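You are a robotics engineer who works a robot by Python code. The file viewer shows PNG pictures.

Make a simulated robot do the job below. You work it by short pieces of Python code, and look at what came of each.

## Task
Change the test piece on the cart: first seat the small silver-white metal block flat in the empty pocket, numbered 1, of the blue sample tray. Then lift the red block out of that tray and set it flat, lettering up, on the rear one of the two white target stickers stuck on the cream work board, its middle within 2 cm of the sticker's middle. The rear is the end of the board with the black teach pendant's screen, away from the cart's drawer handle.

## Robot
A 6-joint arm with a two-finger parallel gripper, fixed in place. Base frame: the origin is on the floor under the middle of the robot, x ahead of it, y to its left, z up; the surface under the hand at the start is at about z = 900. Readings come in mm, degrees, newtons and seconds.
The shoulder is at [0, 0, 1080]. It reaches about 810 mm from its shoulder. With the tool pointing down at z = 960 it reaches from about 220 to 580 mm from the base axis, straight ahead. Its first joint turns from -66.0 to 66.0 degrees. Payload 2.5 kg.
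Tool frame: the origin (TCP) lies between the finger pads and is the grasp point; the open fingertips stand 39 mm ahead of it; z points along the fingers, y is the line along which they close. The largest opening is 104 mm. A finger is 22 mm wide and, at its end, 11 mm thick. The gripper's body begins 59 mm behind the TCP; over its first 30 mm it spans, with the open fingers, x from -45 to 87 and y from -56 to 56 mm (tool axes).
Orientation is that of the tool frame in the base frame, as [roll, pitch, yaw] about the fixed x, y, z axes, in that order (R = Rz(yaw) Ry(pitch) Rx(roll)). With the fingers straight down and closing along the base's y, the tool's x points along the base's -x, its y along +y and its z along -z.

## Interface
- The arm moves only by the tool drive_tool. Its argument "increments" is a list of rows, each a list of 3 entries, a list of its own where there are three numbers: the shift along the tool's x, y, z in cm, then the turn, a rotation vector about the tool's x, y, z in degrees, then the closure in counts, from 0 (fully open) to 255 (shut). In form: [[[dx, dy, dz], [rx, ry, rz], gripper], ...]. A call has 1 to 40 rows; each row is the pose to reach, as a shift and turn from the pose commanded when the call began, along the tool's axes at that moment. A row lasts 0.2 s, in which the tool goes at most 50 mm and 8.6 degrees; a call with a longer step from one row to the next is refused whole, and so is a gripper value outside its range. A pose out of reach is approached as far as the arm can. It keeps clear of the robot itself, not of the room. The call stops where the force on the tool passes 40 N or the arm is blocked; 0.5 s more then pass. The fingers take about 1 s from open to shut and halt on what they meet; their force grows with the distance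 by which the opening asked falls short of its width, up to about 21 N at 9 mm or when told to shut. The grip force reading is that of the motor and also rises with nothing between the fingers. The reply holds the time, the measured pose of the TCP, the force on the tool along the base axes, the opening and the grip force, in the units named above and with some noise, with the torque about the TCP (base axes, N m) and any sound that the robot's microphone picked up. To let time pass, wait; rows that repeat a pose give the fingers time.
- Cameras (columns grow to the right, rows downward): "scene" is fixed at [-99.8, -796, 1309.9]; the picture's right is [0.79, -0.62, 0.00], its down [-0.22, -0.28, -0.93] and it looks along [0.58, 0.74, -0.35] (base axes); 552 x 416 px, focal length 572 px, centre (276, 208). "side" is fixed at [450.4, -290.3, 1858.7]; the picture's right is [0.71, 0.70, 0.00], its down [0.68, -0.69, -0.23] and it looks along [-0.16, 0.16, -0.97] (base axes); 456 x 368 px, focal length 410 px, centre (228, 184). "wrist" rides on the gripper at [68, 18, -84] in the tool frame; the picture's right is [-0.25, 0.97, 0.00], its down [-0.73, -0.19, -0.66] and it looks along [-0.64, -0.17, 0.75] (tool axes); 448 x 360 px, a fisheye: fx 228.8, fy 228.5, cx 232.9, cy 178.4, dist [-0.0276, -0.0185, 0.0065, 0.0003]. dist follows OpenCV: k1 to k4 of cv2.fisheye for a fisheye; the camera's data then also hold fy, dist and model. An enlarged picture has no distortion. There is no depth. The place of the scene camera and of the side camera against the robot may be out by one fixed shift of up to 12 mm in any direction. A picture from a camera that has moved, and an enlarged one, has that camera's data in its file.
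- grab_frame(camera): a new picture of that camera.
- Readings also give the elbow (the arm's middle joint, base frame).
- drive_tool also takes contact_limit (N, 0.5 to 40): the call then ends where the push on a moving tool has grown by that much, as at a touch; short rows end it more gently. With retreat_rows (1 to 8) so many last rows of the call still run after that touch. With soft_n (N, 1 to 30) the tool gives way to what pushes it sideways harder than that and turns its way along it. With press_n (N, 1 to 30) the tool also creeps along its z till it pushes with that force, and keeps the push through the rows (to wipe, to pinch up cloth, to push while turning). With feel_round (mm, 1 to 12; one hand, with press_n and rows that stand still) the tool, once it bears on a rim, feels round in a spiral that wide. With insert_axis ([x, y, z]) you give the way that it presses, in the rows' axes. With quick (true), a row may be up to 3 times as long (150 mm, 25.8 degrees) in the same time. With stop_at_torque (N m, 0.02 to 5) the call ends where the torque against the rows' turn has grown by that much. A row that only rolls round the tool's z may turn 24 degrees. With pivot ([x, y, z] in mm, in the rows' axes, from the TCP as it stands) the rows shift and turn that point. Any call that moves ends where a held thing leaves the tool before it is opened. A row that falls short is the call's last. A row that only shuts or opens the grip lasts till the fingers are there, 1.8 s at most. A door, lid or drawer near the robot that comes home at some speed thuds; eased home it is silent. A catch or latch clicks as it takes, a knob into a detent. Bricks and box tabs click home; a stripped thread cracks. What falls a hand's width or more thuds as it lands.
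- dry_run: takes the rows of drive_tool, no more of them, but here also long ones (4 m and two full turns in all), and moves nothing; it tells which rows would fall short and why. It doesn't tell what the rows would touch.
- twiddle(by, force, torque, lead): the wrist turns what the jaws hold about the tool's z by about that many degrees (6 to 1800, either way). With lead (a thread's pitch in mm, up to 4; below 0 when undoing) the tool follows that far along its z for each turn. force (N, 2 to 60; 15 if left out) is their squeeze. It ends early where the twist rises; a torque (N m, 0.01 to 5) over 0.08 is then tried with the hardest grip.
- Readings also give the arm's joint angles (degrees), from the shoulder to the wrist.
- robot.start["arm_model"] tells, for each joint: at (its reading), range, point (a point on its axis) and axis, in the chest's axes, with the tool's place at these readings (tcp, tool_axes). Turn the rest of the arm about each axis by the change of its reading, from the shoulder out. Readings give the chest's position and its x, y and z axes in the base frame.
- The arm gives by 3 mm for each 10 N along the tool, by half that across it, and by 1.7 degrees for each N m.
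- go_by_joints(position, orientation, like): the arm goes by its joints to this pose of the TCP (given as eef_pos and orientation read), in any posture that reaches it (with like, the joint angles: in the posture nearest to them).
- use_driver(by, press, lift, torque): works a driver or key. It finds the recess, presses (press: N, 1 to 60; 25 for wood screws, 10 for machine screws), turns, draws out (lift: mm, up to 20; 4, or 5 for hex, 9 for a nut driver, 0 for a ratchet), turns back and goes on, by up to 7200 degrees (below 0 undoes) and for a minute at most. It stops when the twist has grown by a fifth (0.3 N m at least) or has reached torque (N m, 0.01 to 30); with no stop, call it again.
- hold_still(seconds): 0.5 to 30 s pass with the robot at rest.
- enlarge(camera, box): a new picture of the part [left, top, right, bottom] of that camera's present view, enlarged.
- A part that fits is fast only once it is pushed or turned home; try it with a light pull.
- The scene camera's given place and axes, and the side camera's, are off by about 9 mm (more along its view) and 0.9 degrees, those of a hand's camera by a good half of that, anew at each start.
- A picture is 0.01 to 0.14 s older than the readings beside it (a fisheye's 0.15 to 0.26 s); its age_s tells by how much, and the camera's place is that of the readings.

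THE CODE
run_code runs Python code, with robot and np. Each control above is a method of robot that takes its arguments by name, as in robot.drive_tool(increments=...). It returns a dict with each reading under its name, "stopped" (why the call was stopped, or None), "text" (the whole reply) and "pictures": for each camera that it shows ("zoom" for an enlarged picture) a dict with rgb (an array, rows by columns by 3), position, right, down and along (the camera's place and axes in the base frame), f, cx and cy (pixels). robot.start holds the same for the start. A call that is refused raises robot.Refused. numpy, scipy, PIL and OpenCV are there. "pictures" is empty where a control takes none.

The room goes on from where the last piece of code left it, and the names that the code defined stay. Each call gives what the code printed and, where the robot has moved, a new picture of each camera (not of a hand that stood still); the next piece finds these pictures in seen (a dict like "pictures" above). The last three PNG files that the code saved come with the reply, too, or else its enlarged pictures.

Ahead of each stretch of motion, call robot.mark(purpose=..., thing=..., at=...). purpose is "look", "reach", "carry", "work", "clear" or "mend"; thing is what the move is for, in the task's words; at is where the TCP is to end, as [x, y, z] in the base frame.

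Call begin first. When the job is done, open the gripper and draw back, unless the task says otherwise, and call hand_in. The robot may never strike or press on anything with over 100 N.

Request:
begin()

```text
The code runs in /workdir/runs/start0.
clock: 0.0
eef_pos: [365.1, -259.9, 1114.1]
orientation: [-180.0, 0.0, -180.0]
force: [-0.5, -0.7, -0.3]
ft_torque: [0.02, 0.0, 0.01]
finger_gap: 103.8
gripper_force: 0.1
joint angles: [35.5, 28.0, 0.0, 75.2, -27.2, 91.6, -62.7]
elbow: [146.1, -104.0, 1358.5]
chest position: [-0.0, -0.1, 1079.0]
chest axes: [[1.0, 0.0, 0.0], [0.0, 1.0, 0.0], [0.0, 0.0, 1.0]]
at 0 s; pictures: scene, wrist, side
```

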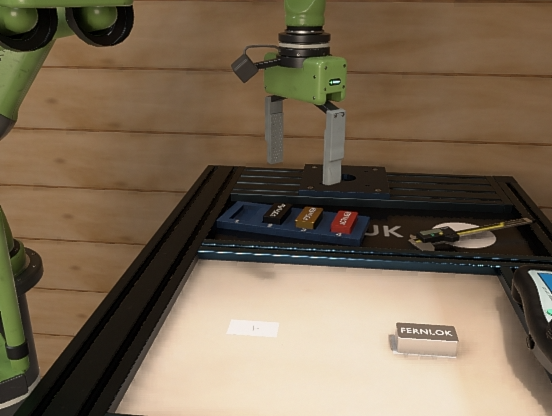

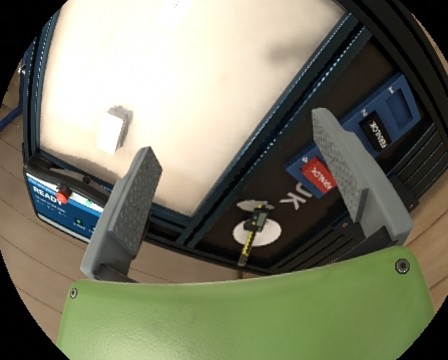

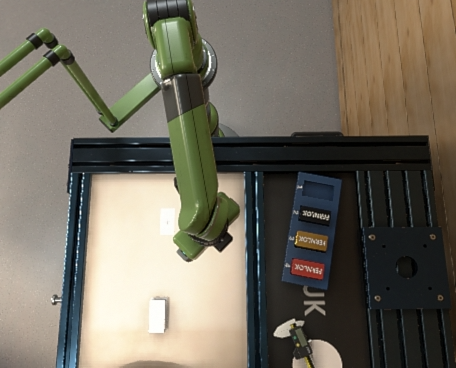

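```python
import numpy as np, cv2
from PIL import Image
print(robot.start.keys())
print(robot.start['arm_model'])
for k,p in robot.start['pictures'].items():
    print(k,{a:(b if a!='rgb' else b.shape) for a,b in p.items()})
def save(p,name,s=1):
    im=Image.fromarray(np.asarray(p['rgb']).astype(np.uint8))
    if s!=1: im=im.resize((int(im.width*s),int(im.height*s)),Image.LANCZOS)
    im.save(name)
for k,p in robot.start['pictures'].items(): save(p,k+'.png',2.5)
```

```text
dict_keys(['stopped', 'text', 'clock', 'eef_pos', 'orientation', 'force', 'ft_torque', 'finger_gap', 'gripper_force', 'joint angles', 'elbow', 'chest position', 'chest axes', 'pictures', 'arm_model'])
{'at': [35.49, 28.0, 0.0, 75.21, -27.23, 91.64, -62.71], 'range': [[-64.0, 64.0], [-84.0, 118.0], [0.0, 0.0], [2.0, 147.0], [-164.0, 164.0], [-164.0, 164.0], [-172.0, 172.0]], 'point': [[0.0, 0.0, -115.0], [0.0, 0.0, 0.0], [37.8, -27.0, 87.4], [145.8, -104.0, 278.5], [219.4, -156.4, 285.4], [364.9, -260.2, 243.5], [364.9, -260.2, 179.5]], 'axis': [[0.0, 0.0, -1.0], [0.5806, 0.8142, 0.0], [0.0, 0.0, 0.0], [0.5806, 0.8142, 0.0], [0.7927, -0.5652, -0.2285], [0.7698, 0.3968, -0.5], [0.0002, 0.0, -1.0]], 'slides': [False, False, False, False, False, False, False], 'tcp': [365.0, -260.2, 35.0], 'tool_axes': [[-1.0, 0.0002, -0.0002], [0.0002, 1.0, -0.0001], [0.0002, 0.0, -1.0]]}
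scene {'position': array([ -99.8, -796. , 1309.9]), 'right': array([ 0.787, -0.617,  0.   ]), 'down': array([-0.2189, -0.2793, -0.9349]), 'along': array([ 0.5768,  0.7358, -0.3549]), 'f': 571.5, 'cx': 276.0, 'cy': 208.0, 'age_s': 0.027, 'rgb': (416, 552, 3)}
wrist {'position': array([ 298.4, -242.8, 1199.5]), 'right': array([ 0.2535,  0.9673, -0.001 ]), 'down': array([ 0.7285, -0.1903,  0.658 ]), 'along': array([ 0.6363, -0.1675, -0.753 ]), 'f': 228.8, 'cx': 232.9, 'cy': 178.4, 'fy': 228.5, 'dist': array([-0.0276, -0.0185,  0.0065,  0.0003]), 'model': 'fisheye', 'age_s': 0.22, 'rgb': (360, 448, 3)}
side {'position': array([ 450.4, -290.3, 1858.7]), 'right': array([0.7124, 0.7018, 0.    ]), 'down': array([ 0.6834, -0.6937, -0.2277]), 'along': array([-0.1598,  0.1622, -0.9737]), 'f': 409.8, 'cx': 228.0, 'cy': 184.0, 'age_s': 0.037, 'rgb': (368, 456, 3)}
at 0 s; pictures: scene.png, wrist.png, side.png
```

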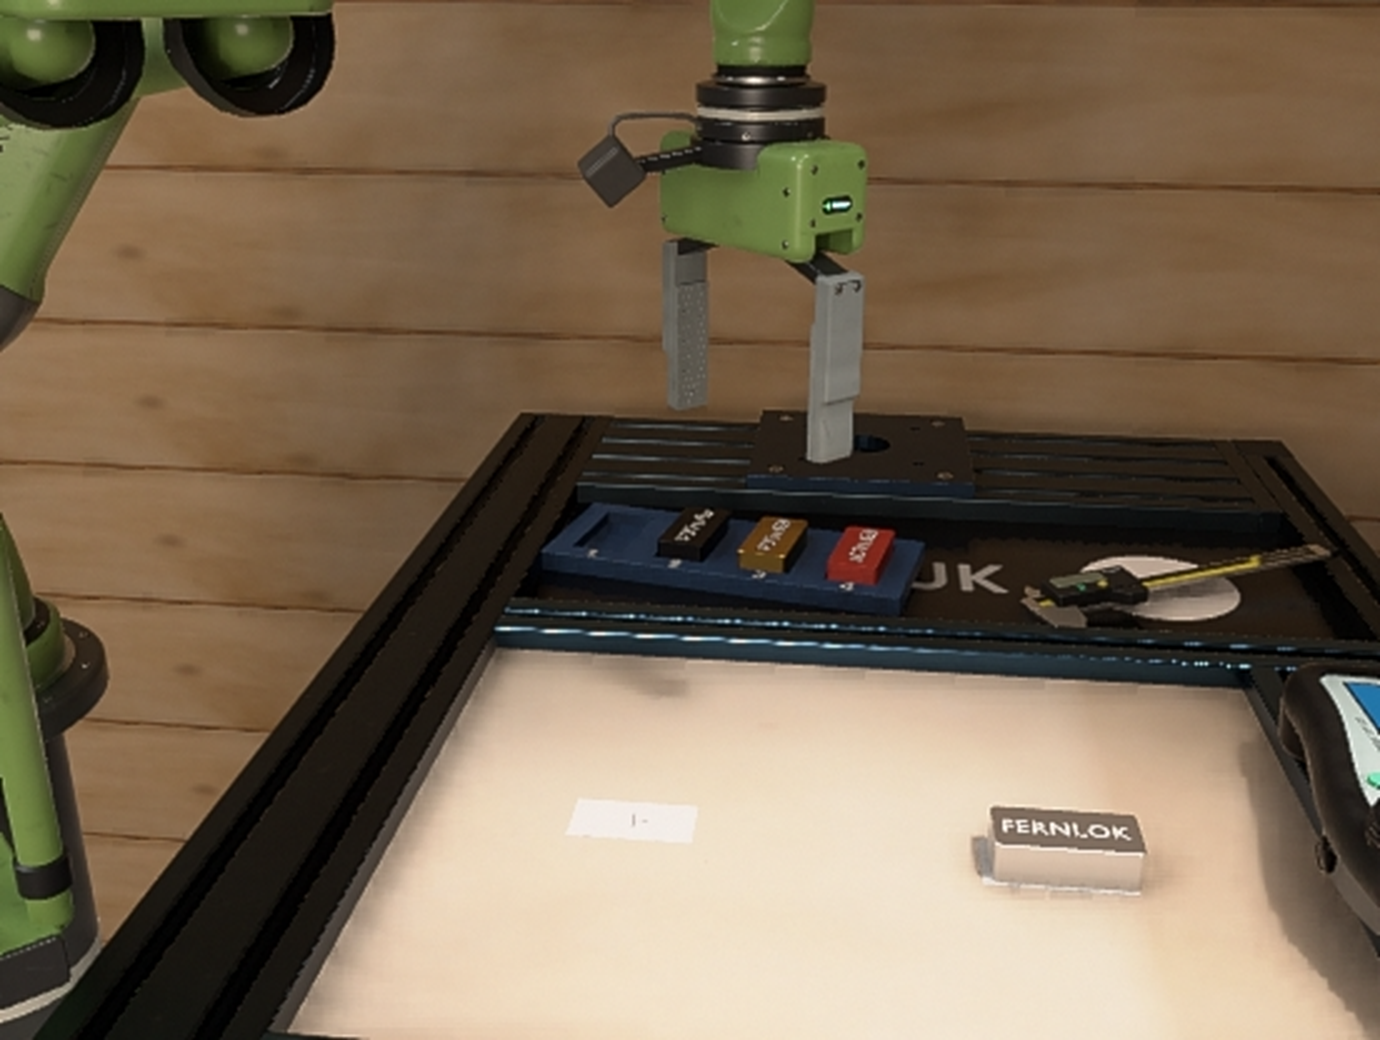

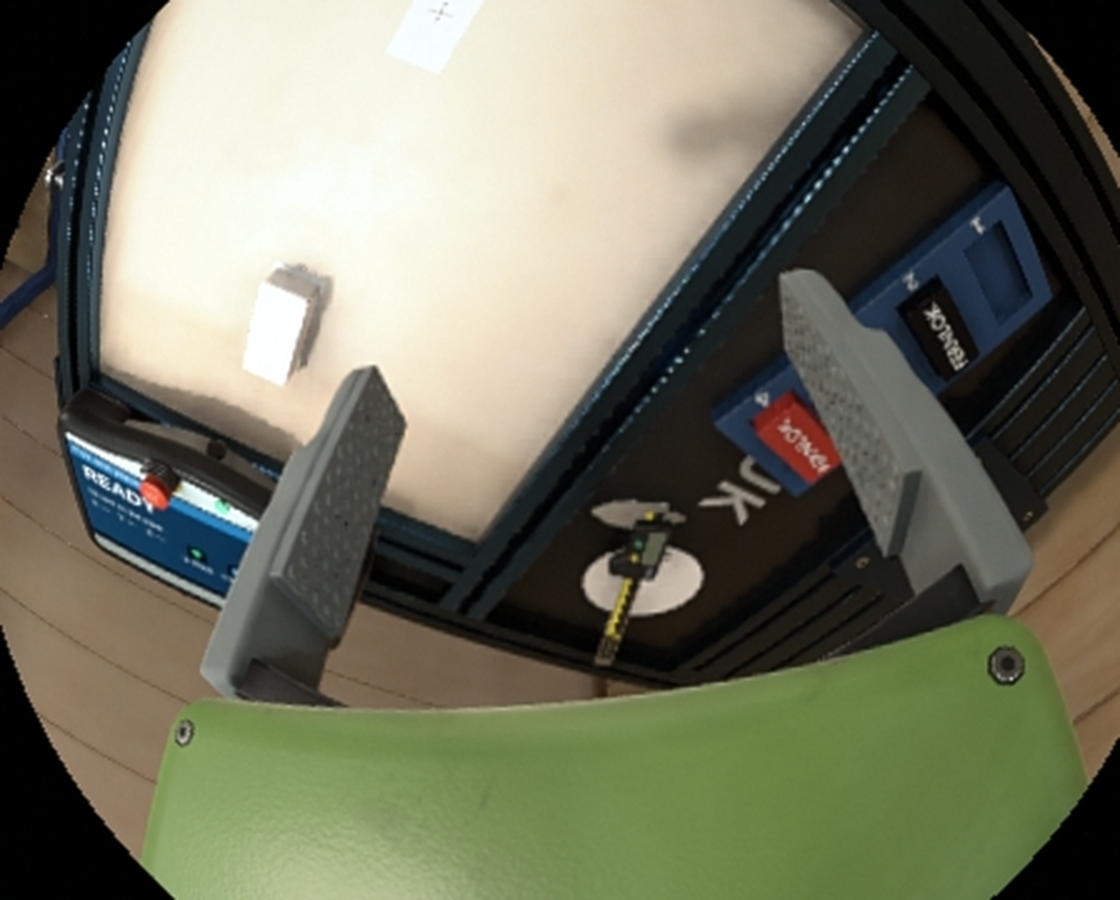

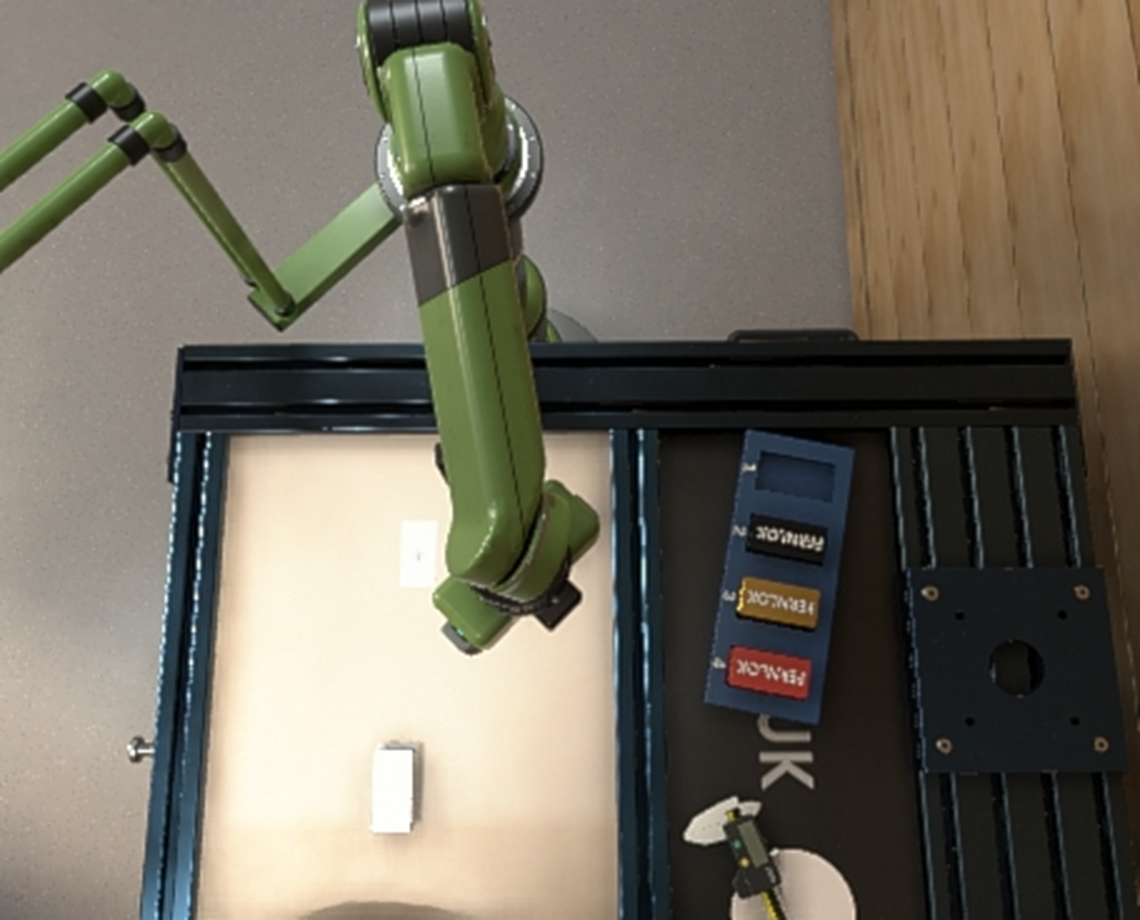

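```python
Z={}
def zoom(name,cam,box,s=1):
    r=robot.enlarge(camera=cam,box=box)
    p=r['pictures']['zoom']; Z[name]=p
    print(name,{a:(b if a!='rgb' else b.shape) for a,b in p.items()})
    save(p,name+'.png',s); return p
zoom('b_scene','scene',[380,305,472,375],2)
zoom('b_side','side',[120,283,196,345],2)
zoom('b_wrist','wrist',[75,95,155,165],2)
```

```text
b_scene {'position': array([ -99.8, -796. , 1309.9]), 'right': array([ 0.787, -0.617,  0.   ]), 'down': array([-0.2189, -0.2793, -0.9349]), 'along': array([ 0.5768,  0.7358, -0.3549]), 'f': 3396.2, 'cx': -615.4, 'cy': -576.5, 'age_s': 0.027, 'rgb': (416, 552, 3)}
b_side {'position': array([ 450.4, -290.3, 1858.7]), 'right': array([0.7124, 0.7018, 0.    ]), 'down': array([ 0.6834, -0.6937, -0.2277]), 'along': array([-0.1598,  0.1622, -0.9737]), 'f': 2432.4, 'cx': 643.5, 'cy': -587.6, 'age_s': 0.037, 'rgb': (368, 456, 3)}
b_wrist {'position': array([ 298.4, -242.8, 1199.5]), 'right': array([ 0.2535,  0.9673, -0.001 ]), 'down': array([ 0.7285, -0.1903,  0.658 ]), 'along': array([ 0.6363, -0.1675, -0.753 ]), 'f': 810.4, 'cx': 736.5, 'cy': 443.5, 'age_s': 0.22, 'rgb': (448, 448, 3)}
at 0 s; pictures: b_scene.png, b_side.png, b_wrist.png
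```

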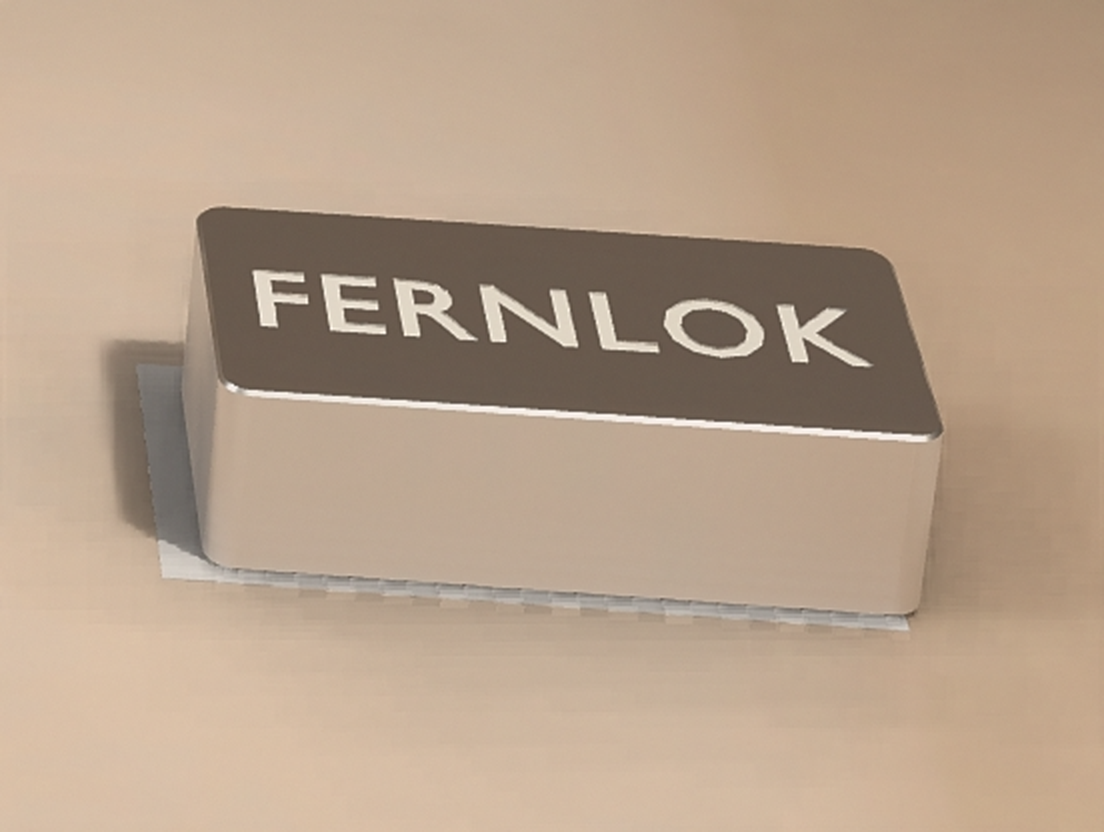

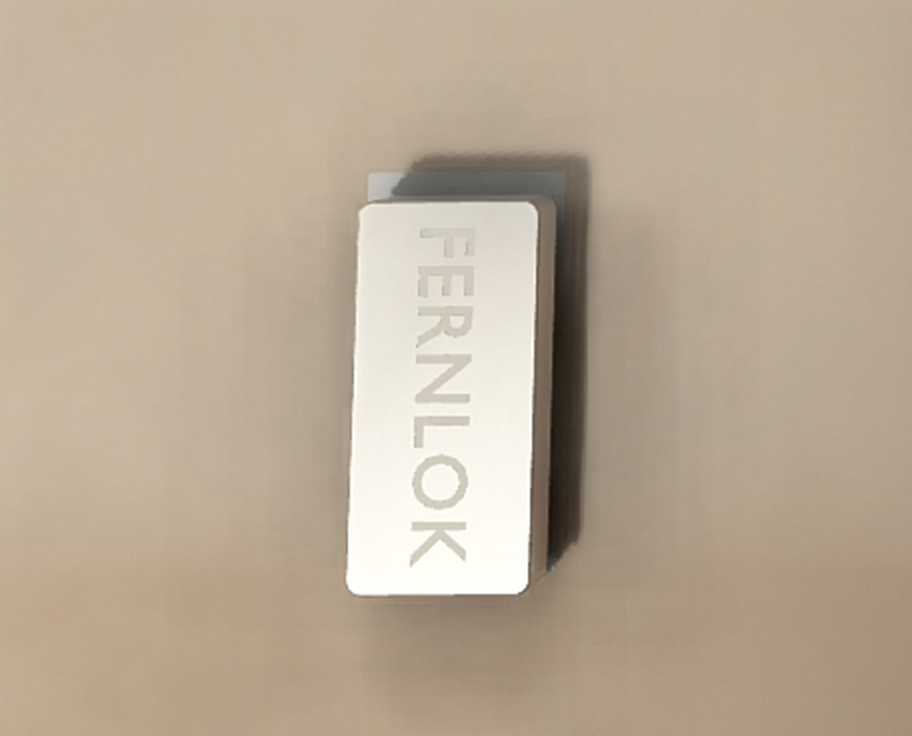

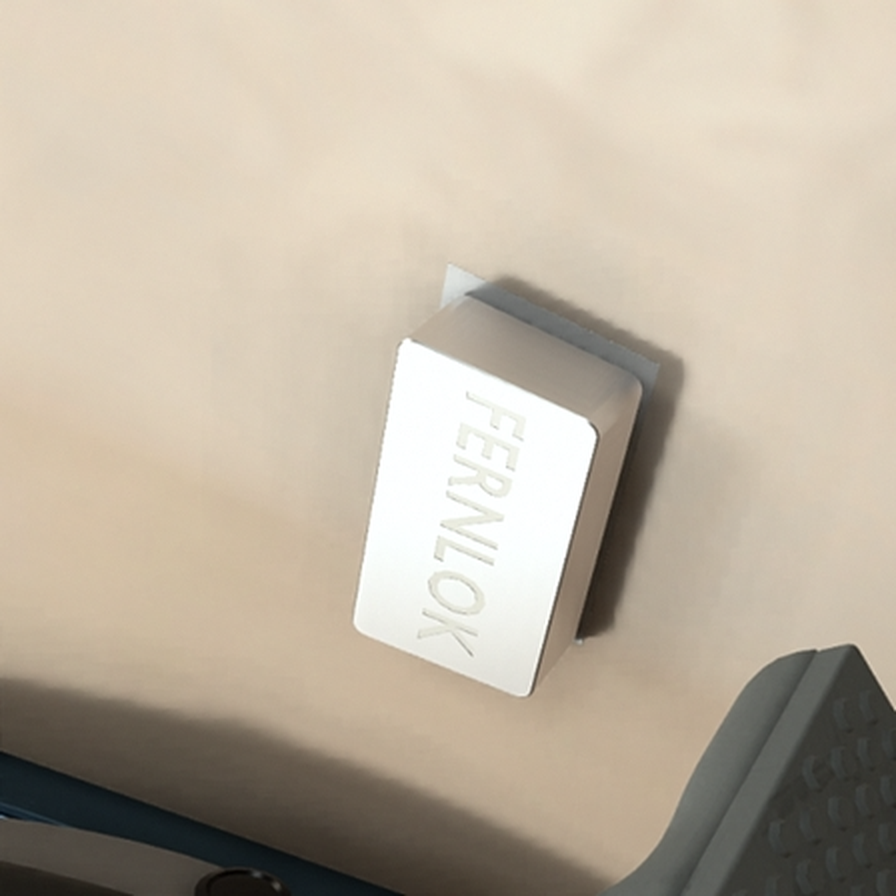

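```python
zoom('t_scene','scene',[210,170,380,280],2)
zoom('t_side','side',[245,165,385,295],2)
zoom('t_wrist','wrist',[340,60,435,160],2)
```

```text
t_scene {'position': array([ -99.8, -796. , 1309.9]), 'right': array([ 0.787, -0.617,  0.   ]), 'down': array([-0.2189, -0.2793, -0.9349]), 'along': array([ 0.5768,  0.7358, -0.3549]), 'f': 1855.6, 'cx': 214.3, 'cy': 152.8, 'age_s': 0.027, 'rgb': (416, 552, 3)}
t_side {'position': array([ 450.4, -290.3, 1858.7]), 'right': array([0.7124, 0.7018, 0.    ]), 'down': array([ 0.6834, -0.6937, -0.2277]), 'along': array([-0.1598,  0.1622, -0.9737]), 'f': 1160.1, 'cx': -18.3, 'cy': 53.8, 'age_s': 0.037, 'rgb': (368, 456, 3)}
t_wrist {'position': array([ 298.4, -242.8, 1199.5]), 'right': array([ 0.2535,  0.9673, -0.001 ]), 'down': array([ 0.7285, -0.1903,  0.658 ]), 'along': array([ 0.6363, -0.1675, -0.753 ]), 'f': 415.7, 'cx': -212.7, 'cy': 435.8, 'age_s': 0.22, 'rgb': (448, 448, 3)}
at 0 s; pictures: t_scene.png, t_side.png, t_wrist.png
```

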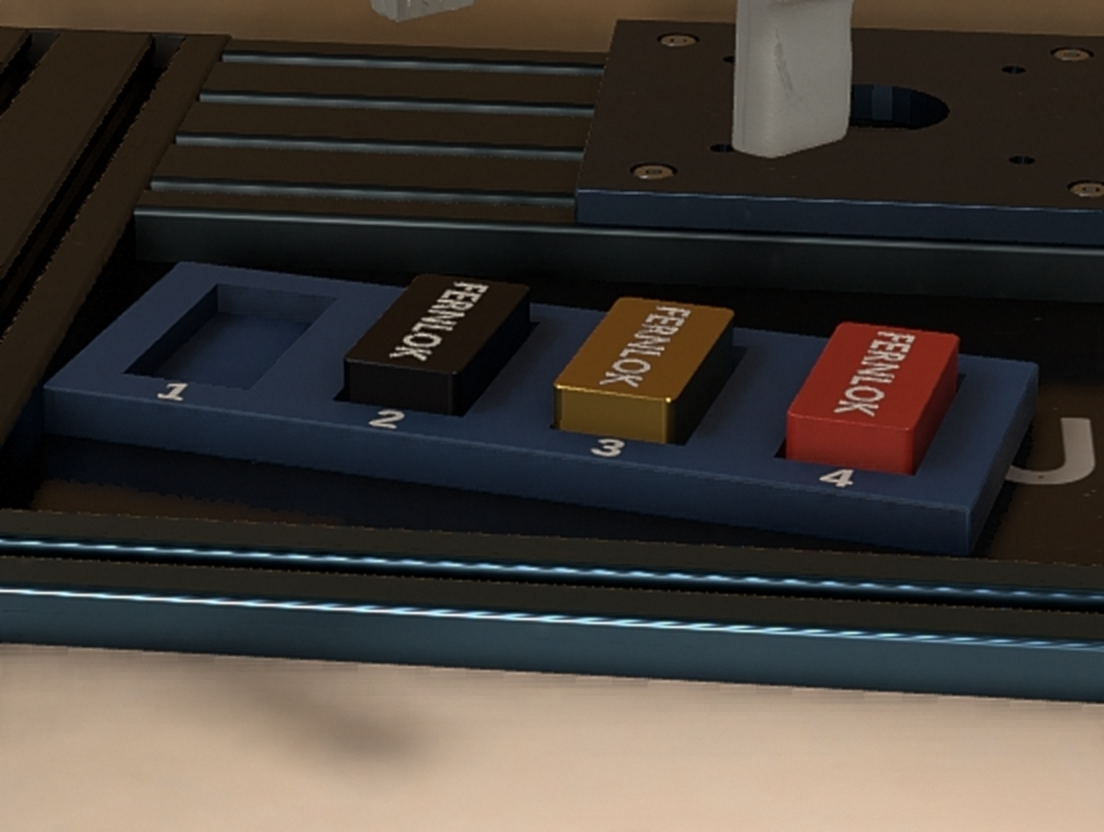

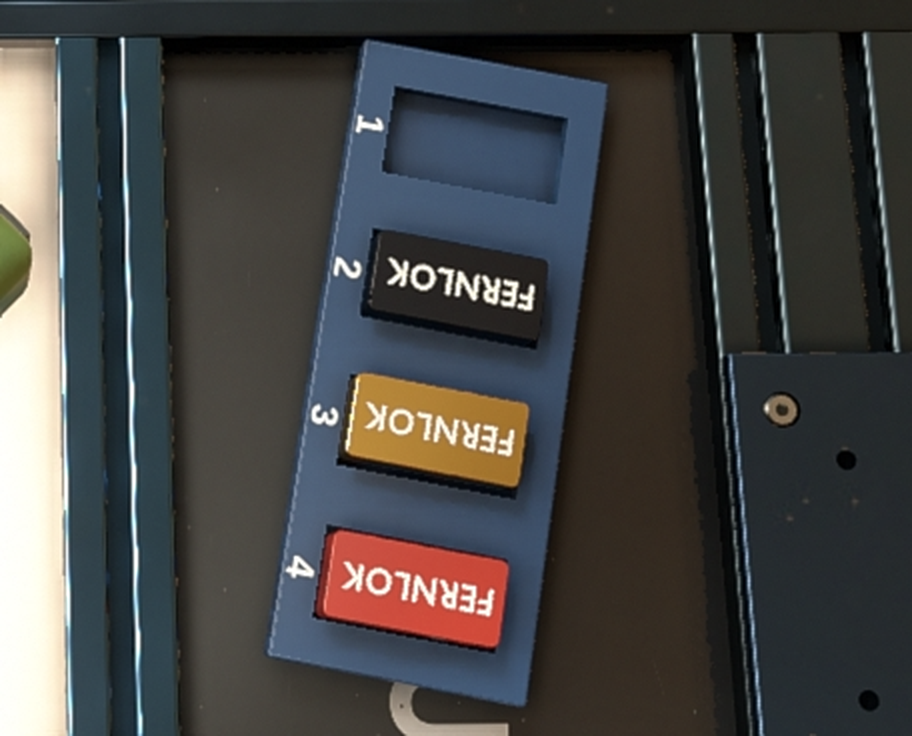

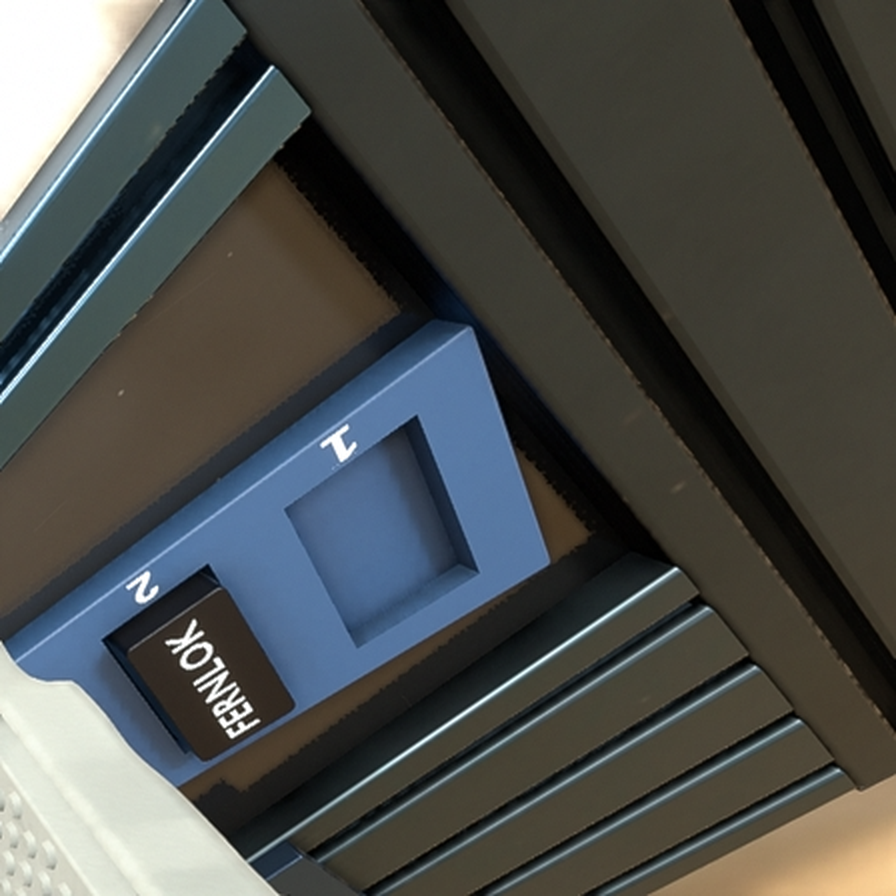

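```python
zoom('p_scene','scene',[208,180,300,250],2)
zoom('p_side','side',[280,166,356,228],2)
zoom('p_wrist','wrist',[372,68,428,132],2)
```

```text
p_scene {'position': array([ -99.8, -796. , 1309.9]), 'right': array([ 0.787, -0.617,  0.   ]), 'down': array([-0.2189, -0.2793, -0.9349]), 'along': array([ 0.5768,  0.7358, -0.3549]), 'f': 3396.2, 'cx': 406.7, 'cy': 166.4, 'age_s': 0.027, 'rgb': (416, 552, 3)}
p_side {'position': array([ 450.4, -290.3, 1858.7]), 'right': array([0.7124, 0.7018, 0.    ]), 'down': array([ 0.6834, -0.6937, -0.2277]), 'along': array([-0.1598,  0.1622, -0.9737]), 'f': 2432.4, 'cx': -306.2, 'cy': 106.8, 'age_s': 0.037, 'rgb': (368, 456, 3)}
p_wrist {'position': array([ 298.4, -242.8, 1199.5]), 'right': array([ 0.2535,  0.9673, -0.001 ]), 'down': array([ 0.7285, -0.1903,  0.658 ]), 'along': array([ 0.6363, -0.1675, -0.753 ]), 'f': 637.9, 'cx': -460.8, 'cy': 558.0, 'age_s': 0.22, 'rgb': (448, 448, 3)}
at 0 s; pictures: p_scene.png, p_side.png, p_wrist.png
```

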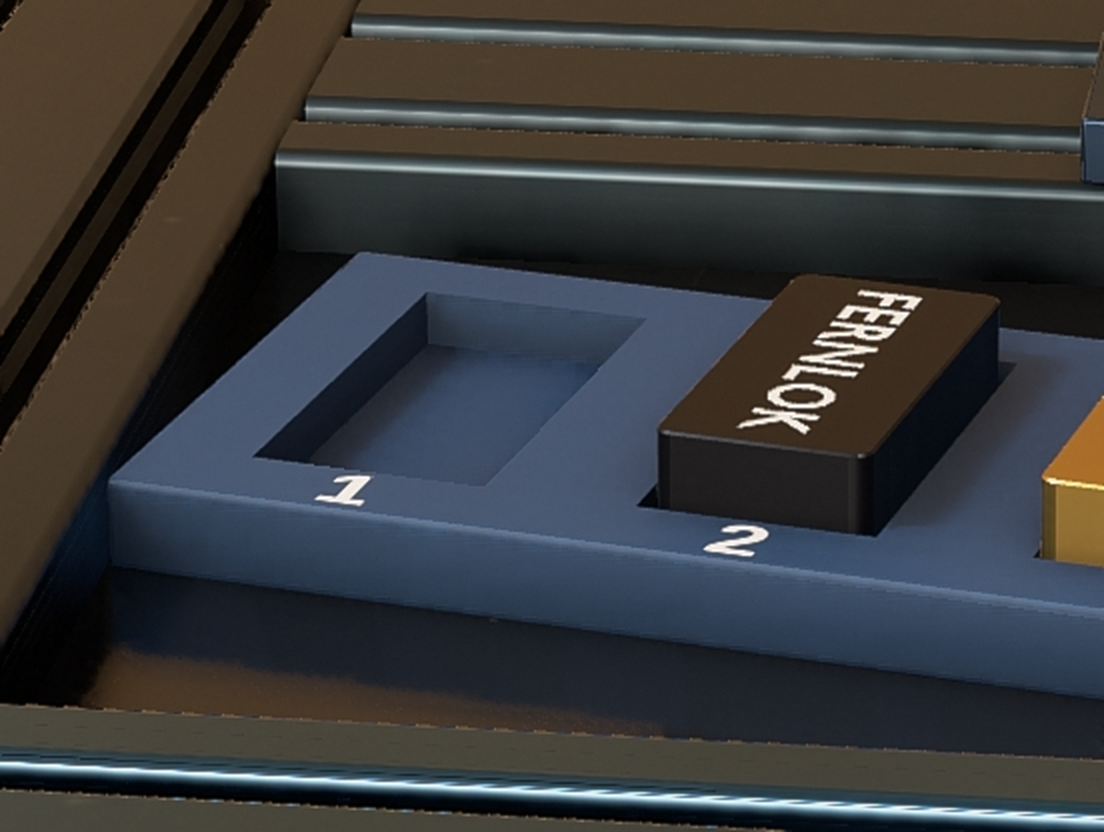

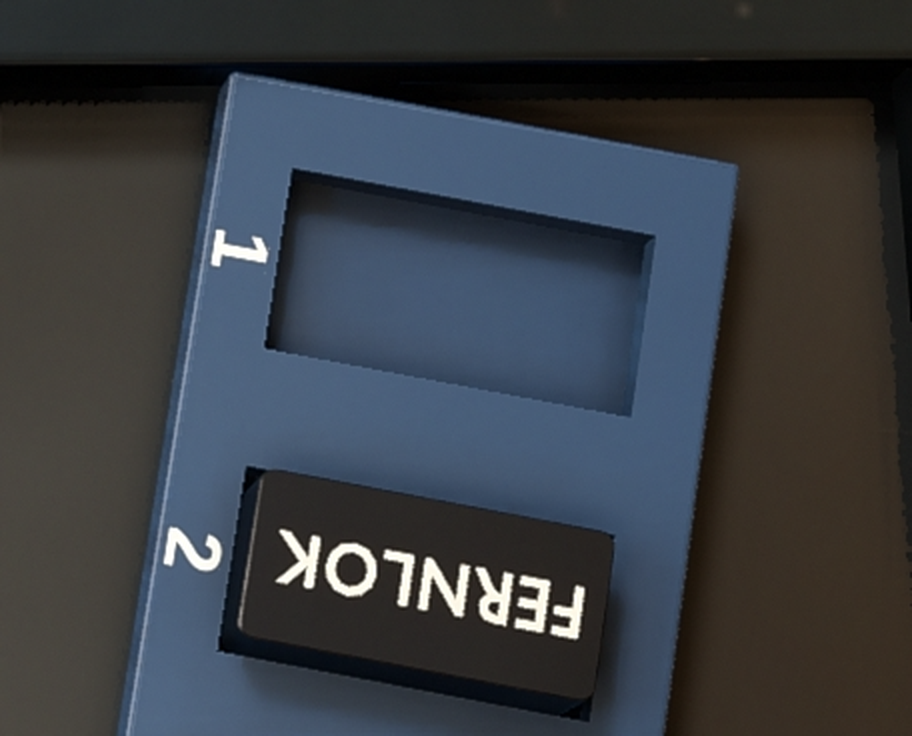

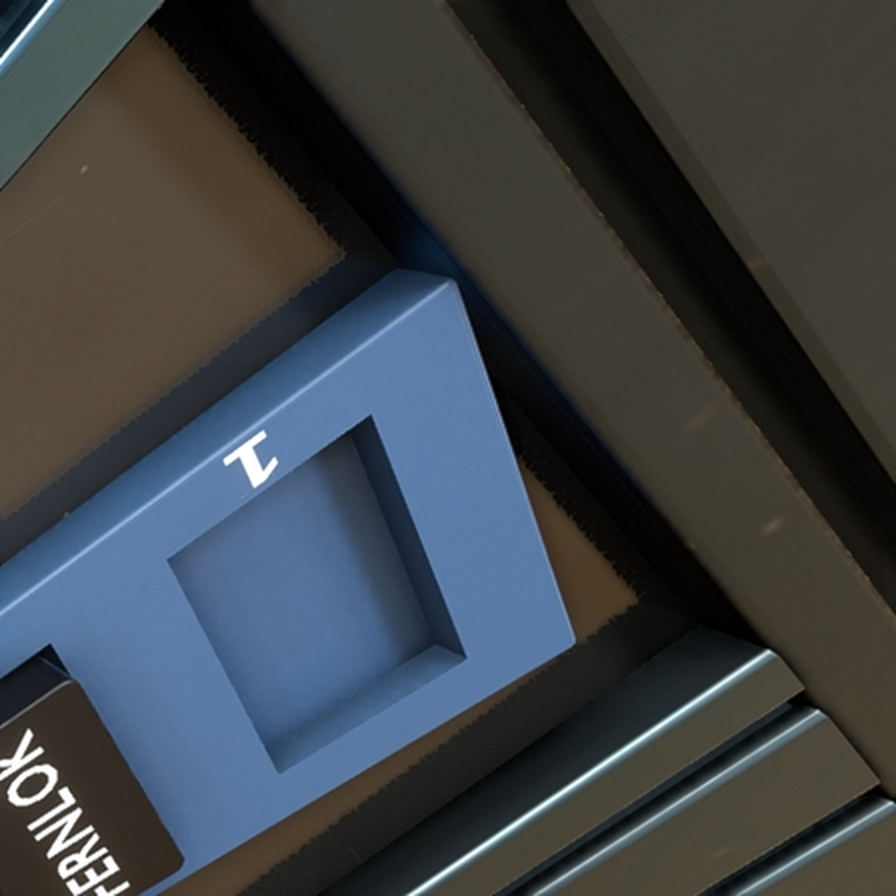

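```python
zoom('r_scene','scene',[290,190,382,260],2)
zoom('r_side','side',[268,232,344,294],2)
zoom('r_wrist','wrist',[278,140,346,205],2)
```

```text
r_scene {'position': array([ -99.8, -796. , 1309.9]), 'right': array([ 0.787, -0.617,  0.   ]), 'down': array([-0.2189, -0.2793, -0.9349]), 'along': array([ 0.5768,  0.7358, -0.3549]), 'f': 3396.2, 'cx': -80.6, 'cy': 107.0, 'age_s': 0.027, 'rgb': (416, 552, 3)}
r_side {'position': array([ 450.4, -290.3, 1858.7]), 'right': array([0.7124, 0.7018, 0.    ]), 'down': array([ 0.6834, -0.6937, -0.2277]), 'along': array([-0.1598,  0.1622, -0.9737]), 'f': 2432.4, 'cx': -235.0, 'cy': -284.9, 'age_s': 0.037, 'rgb': (368, 456, 3)}
r_wrist {'position': array([ 298.4, -242.8, 1199.5]), 'right': array([ 0.2535,  0.9673, -0.001 ]), 'down': array([ 0.7285, -0.1903,  0.658 ]), 'along': array([ 0.6363, -0.1675, -0.753 ]), 'f': 1276.9, 'cx': -255.7, 'cy': 261.1, 'age_s': 0.22, 'rgb': (448, 448, 3)}
at 0 s; pictures: r_scene.png, r_side.png, r_wrist.png
```

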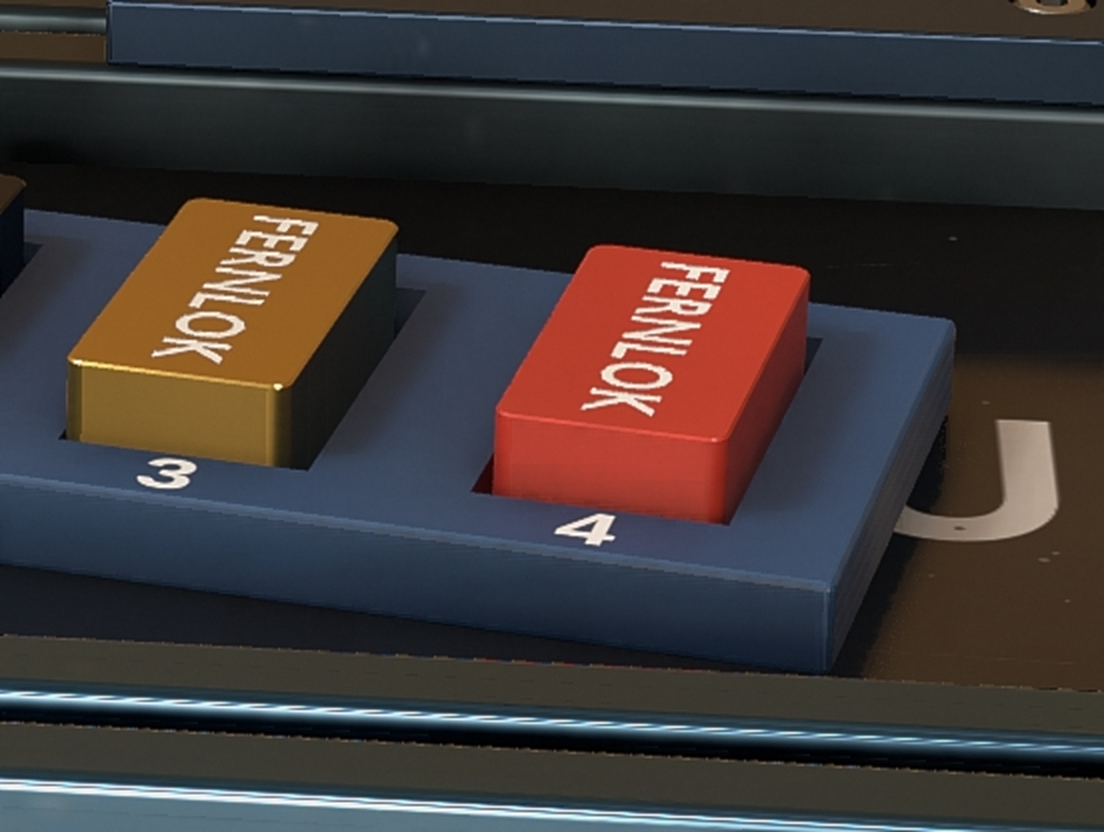

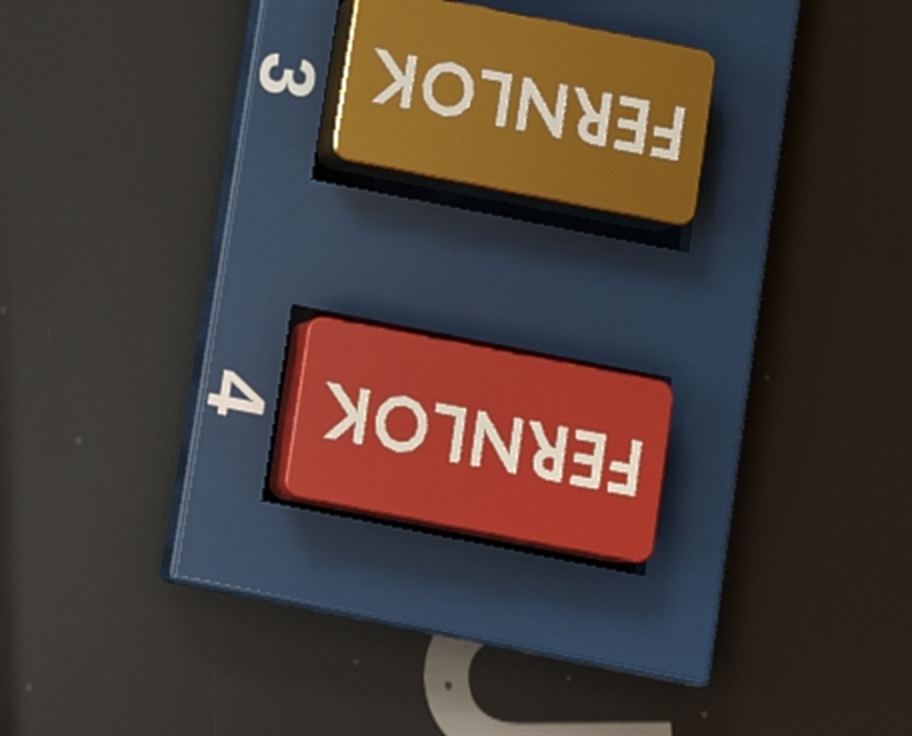

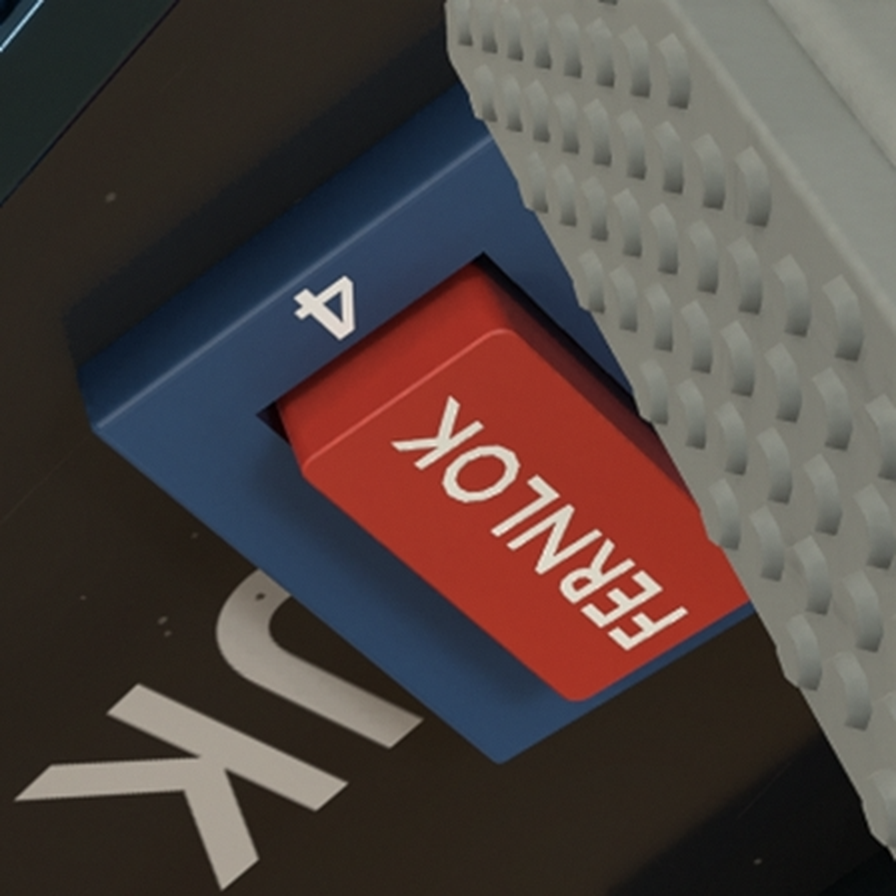

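```python
zoom('s_scene','scene',[208,295,300,365],2)
zoom('s_side','side',[130,190,206,252],2)
zoom('s_wrist','wrist',[145,0,205,45],2)
```

```text
s_scene {'position': array([ -99.8, -796. , 1309.9]), 'right': array([ 0.787, -0.617,  0.   ]), 'down': array([-0.2189, -0.2793, -0.9349]), 'along': array([ 0.5768,  0.7358, -0.3549]), 'f': 3396.2, 'cx': 406.7, 'cy': -517.0, 'age_s': 0.027, 'rgb': (416, 552, 3)}
s_side {'position': array([ 450.4, -290.3, 1858.7]), 'right': array([0.7124, 0.7018, 0.    ]), 'down': array([ 0.6834, -0.6937, -0.2277]), 'along': array([-0.1598,  0.1622, -0.9737]), 'f': 2432.4, 'cx': 584.1, 'cy': -35.6, 'age_s': 0.037, 'rgb': (368, 456, 3)}
s_wrist {'position': array([ 298.4, -242.8, 1199.5]), 'right': array([ 0.2535,  0.9673, -0.001 ]), 'down': array([ 0.7285, -0.1903,  0.658 ]), 'along': array([ 0.6363, -0.1675, -0.753 ]), 'f': 994.8, 'cx': 569.6, 'cy': 1119.8, 'age_s': 0.22, 'rgb': (448, 448, 3)}
at 0 s; pictures: s_scene.png, s_side.png, s_wrist.png
```

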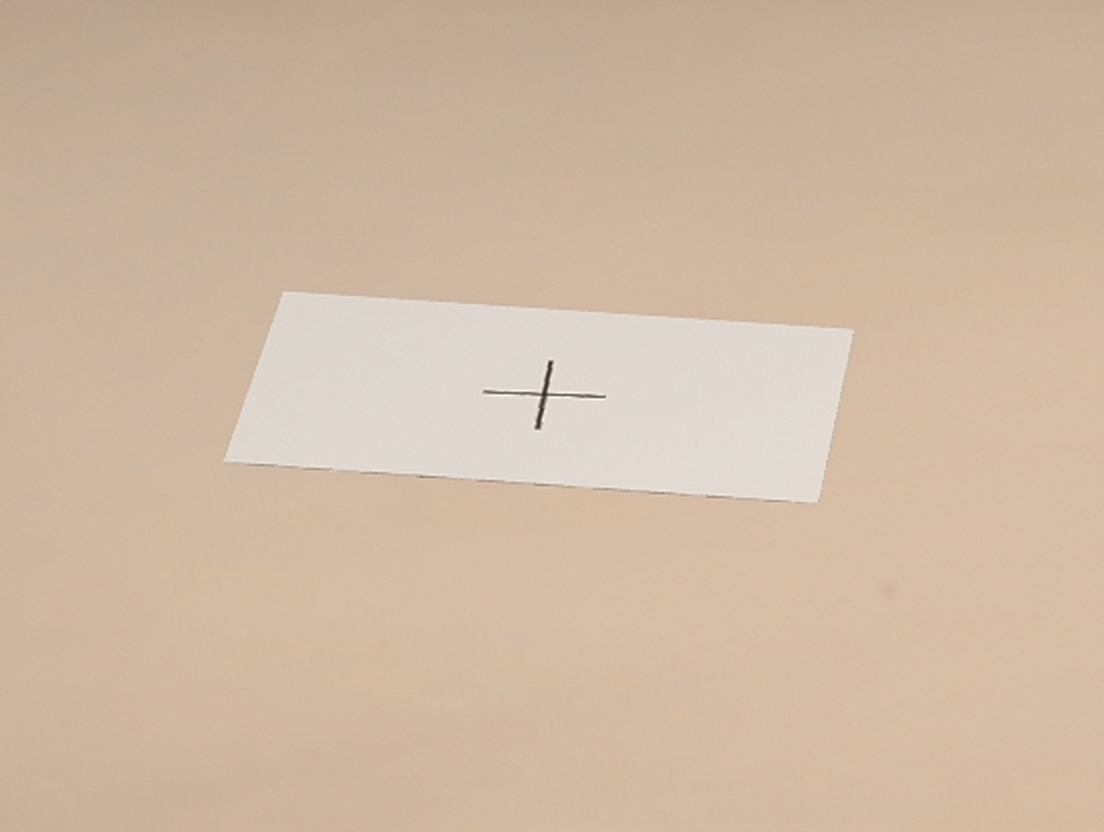

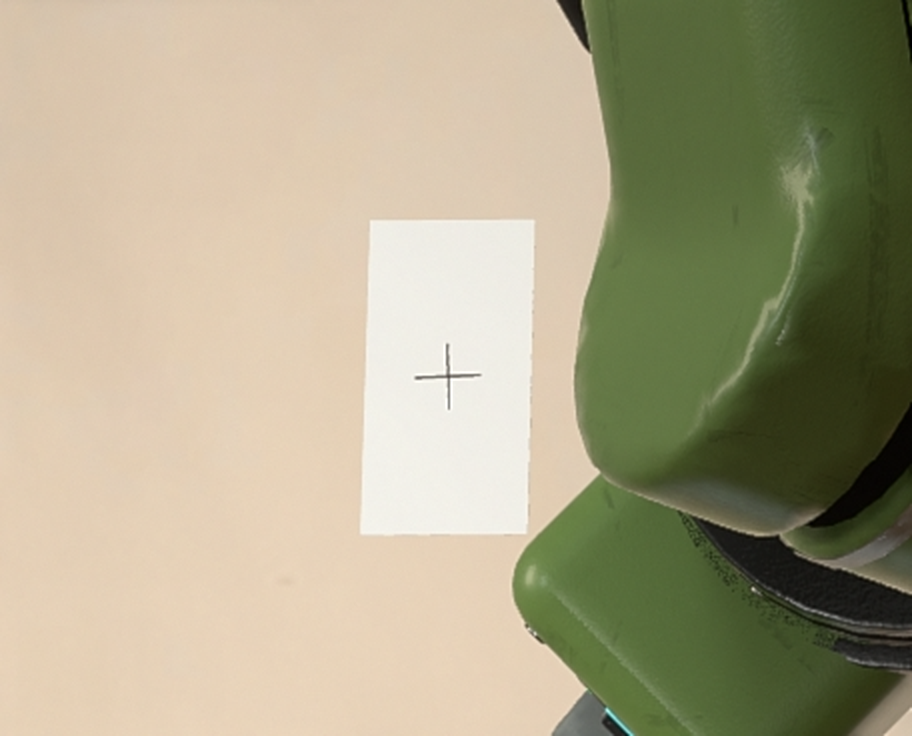

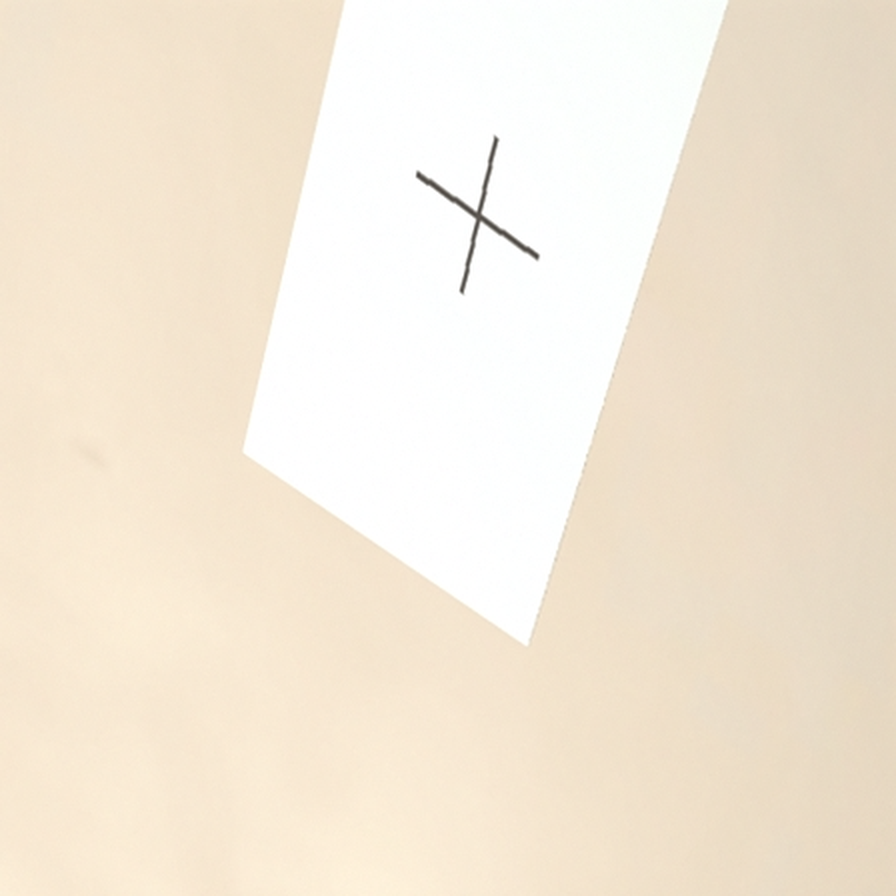

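```python
zoom('g_scene','scene',[245,90,375,190],2)
zoom('g_scene2','scene',[225,20,365,125],2)
zoom('g_side','side',[160,180,260,270],2)
```

```text
g_scene {'position': array([ -99.8, -796. , 1309.9]), 'right': array([ 0.787, -0.617,  0.   ]), 'down': array([-0.2189, -0.2793, -0.9349]), 'along': array([ 0.5768,  0.7358, -0.3549]), 'f': 2377.3, 'cx': 134.6, 'cy': 490.9, 'age_s': 0.027, 'rgb': (416, 552, 3)}
g_scene2 {'position': array([ -99.8, -796. , 1309.9]), 'right': array([ 0.787, -0.617,  0.   ]), 'down': array([-0.2189, -0.2793, -0.9349]), 'along': array([ 0.5768,  0.7358, -0.3549]), 'f': 2253.2, 'cx': 201.1, 'cy': 742.3, 'age_s': 0.027, 'rgb': (416, 552, 3)}
g_side {'position': array([ 450.4, -290.3, 1858.7]), 'right': array([0.7124, 0.7018, 0.    ]), 'down': array([ 0.6834, -0.6937, -0.2277]), 'along': array([-0.1598,  0.1622, -0.9737]), 'f': 1675.7, 'cx': 301.6, 'cy': 16.4, 'age_s': 0.037, 'rgb': (368, 456, 3)}
at 0 s; pictures: g_scene.png, g_scene2.png, g_side.png
```

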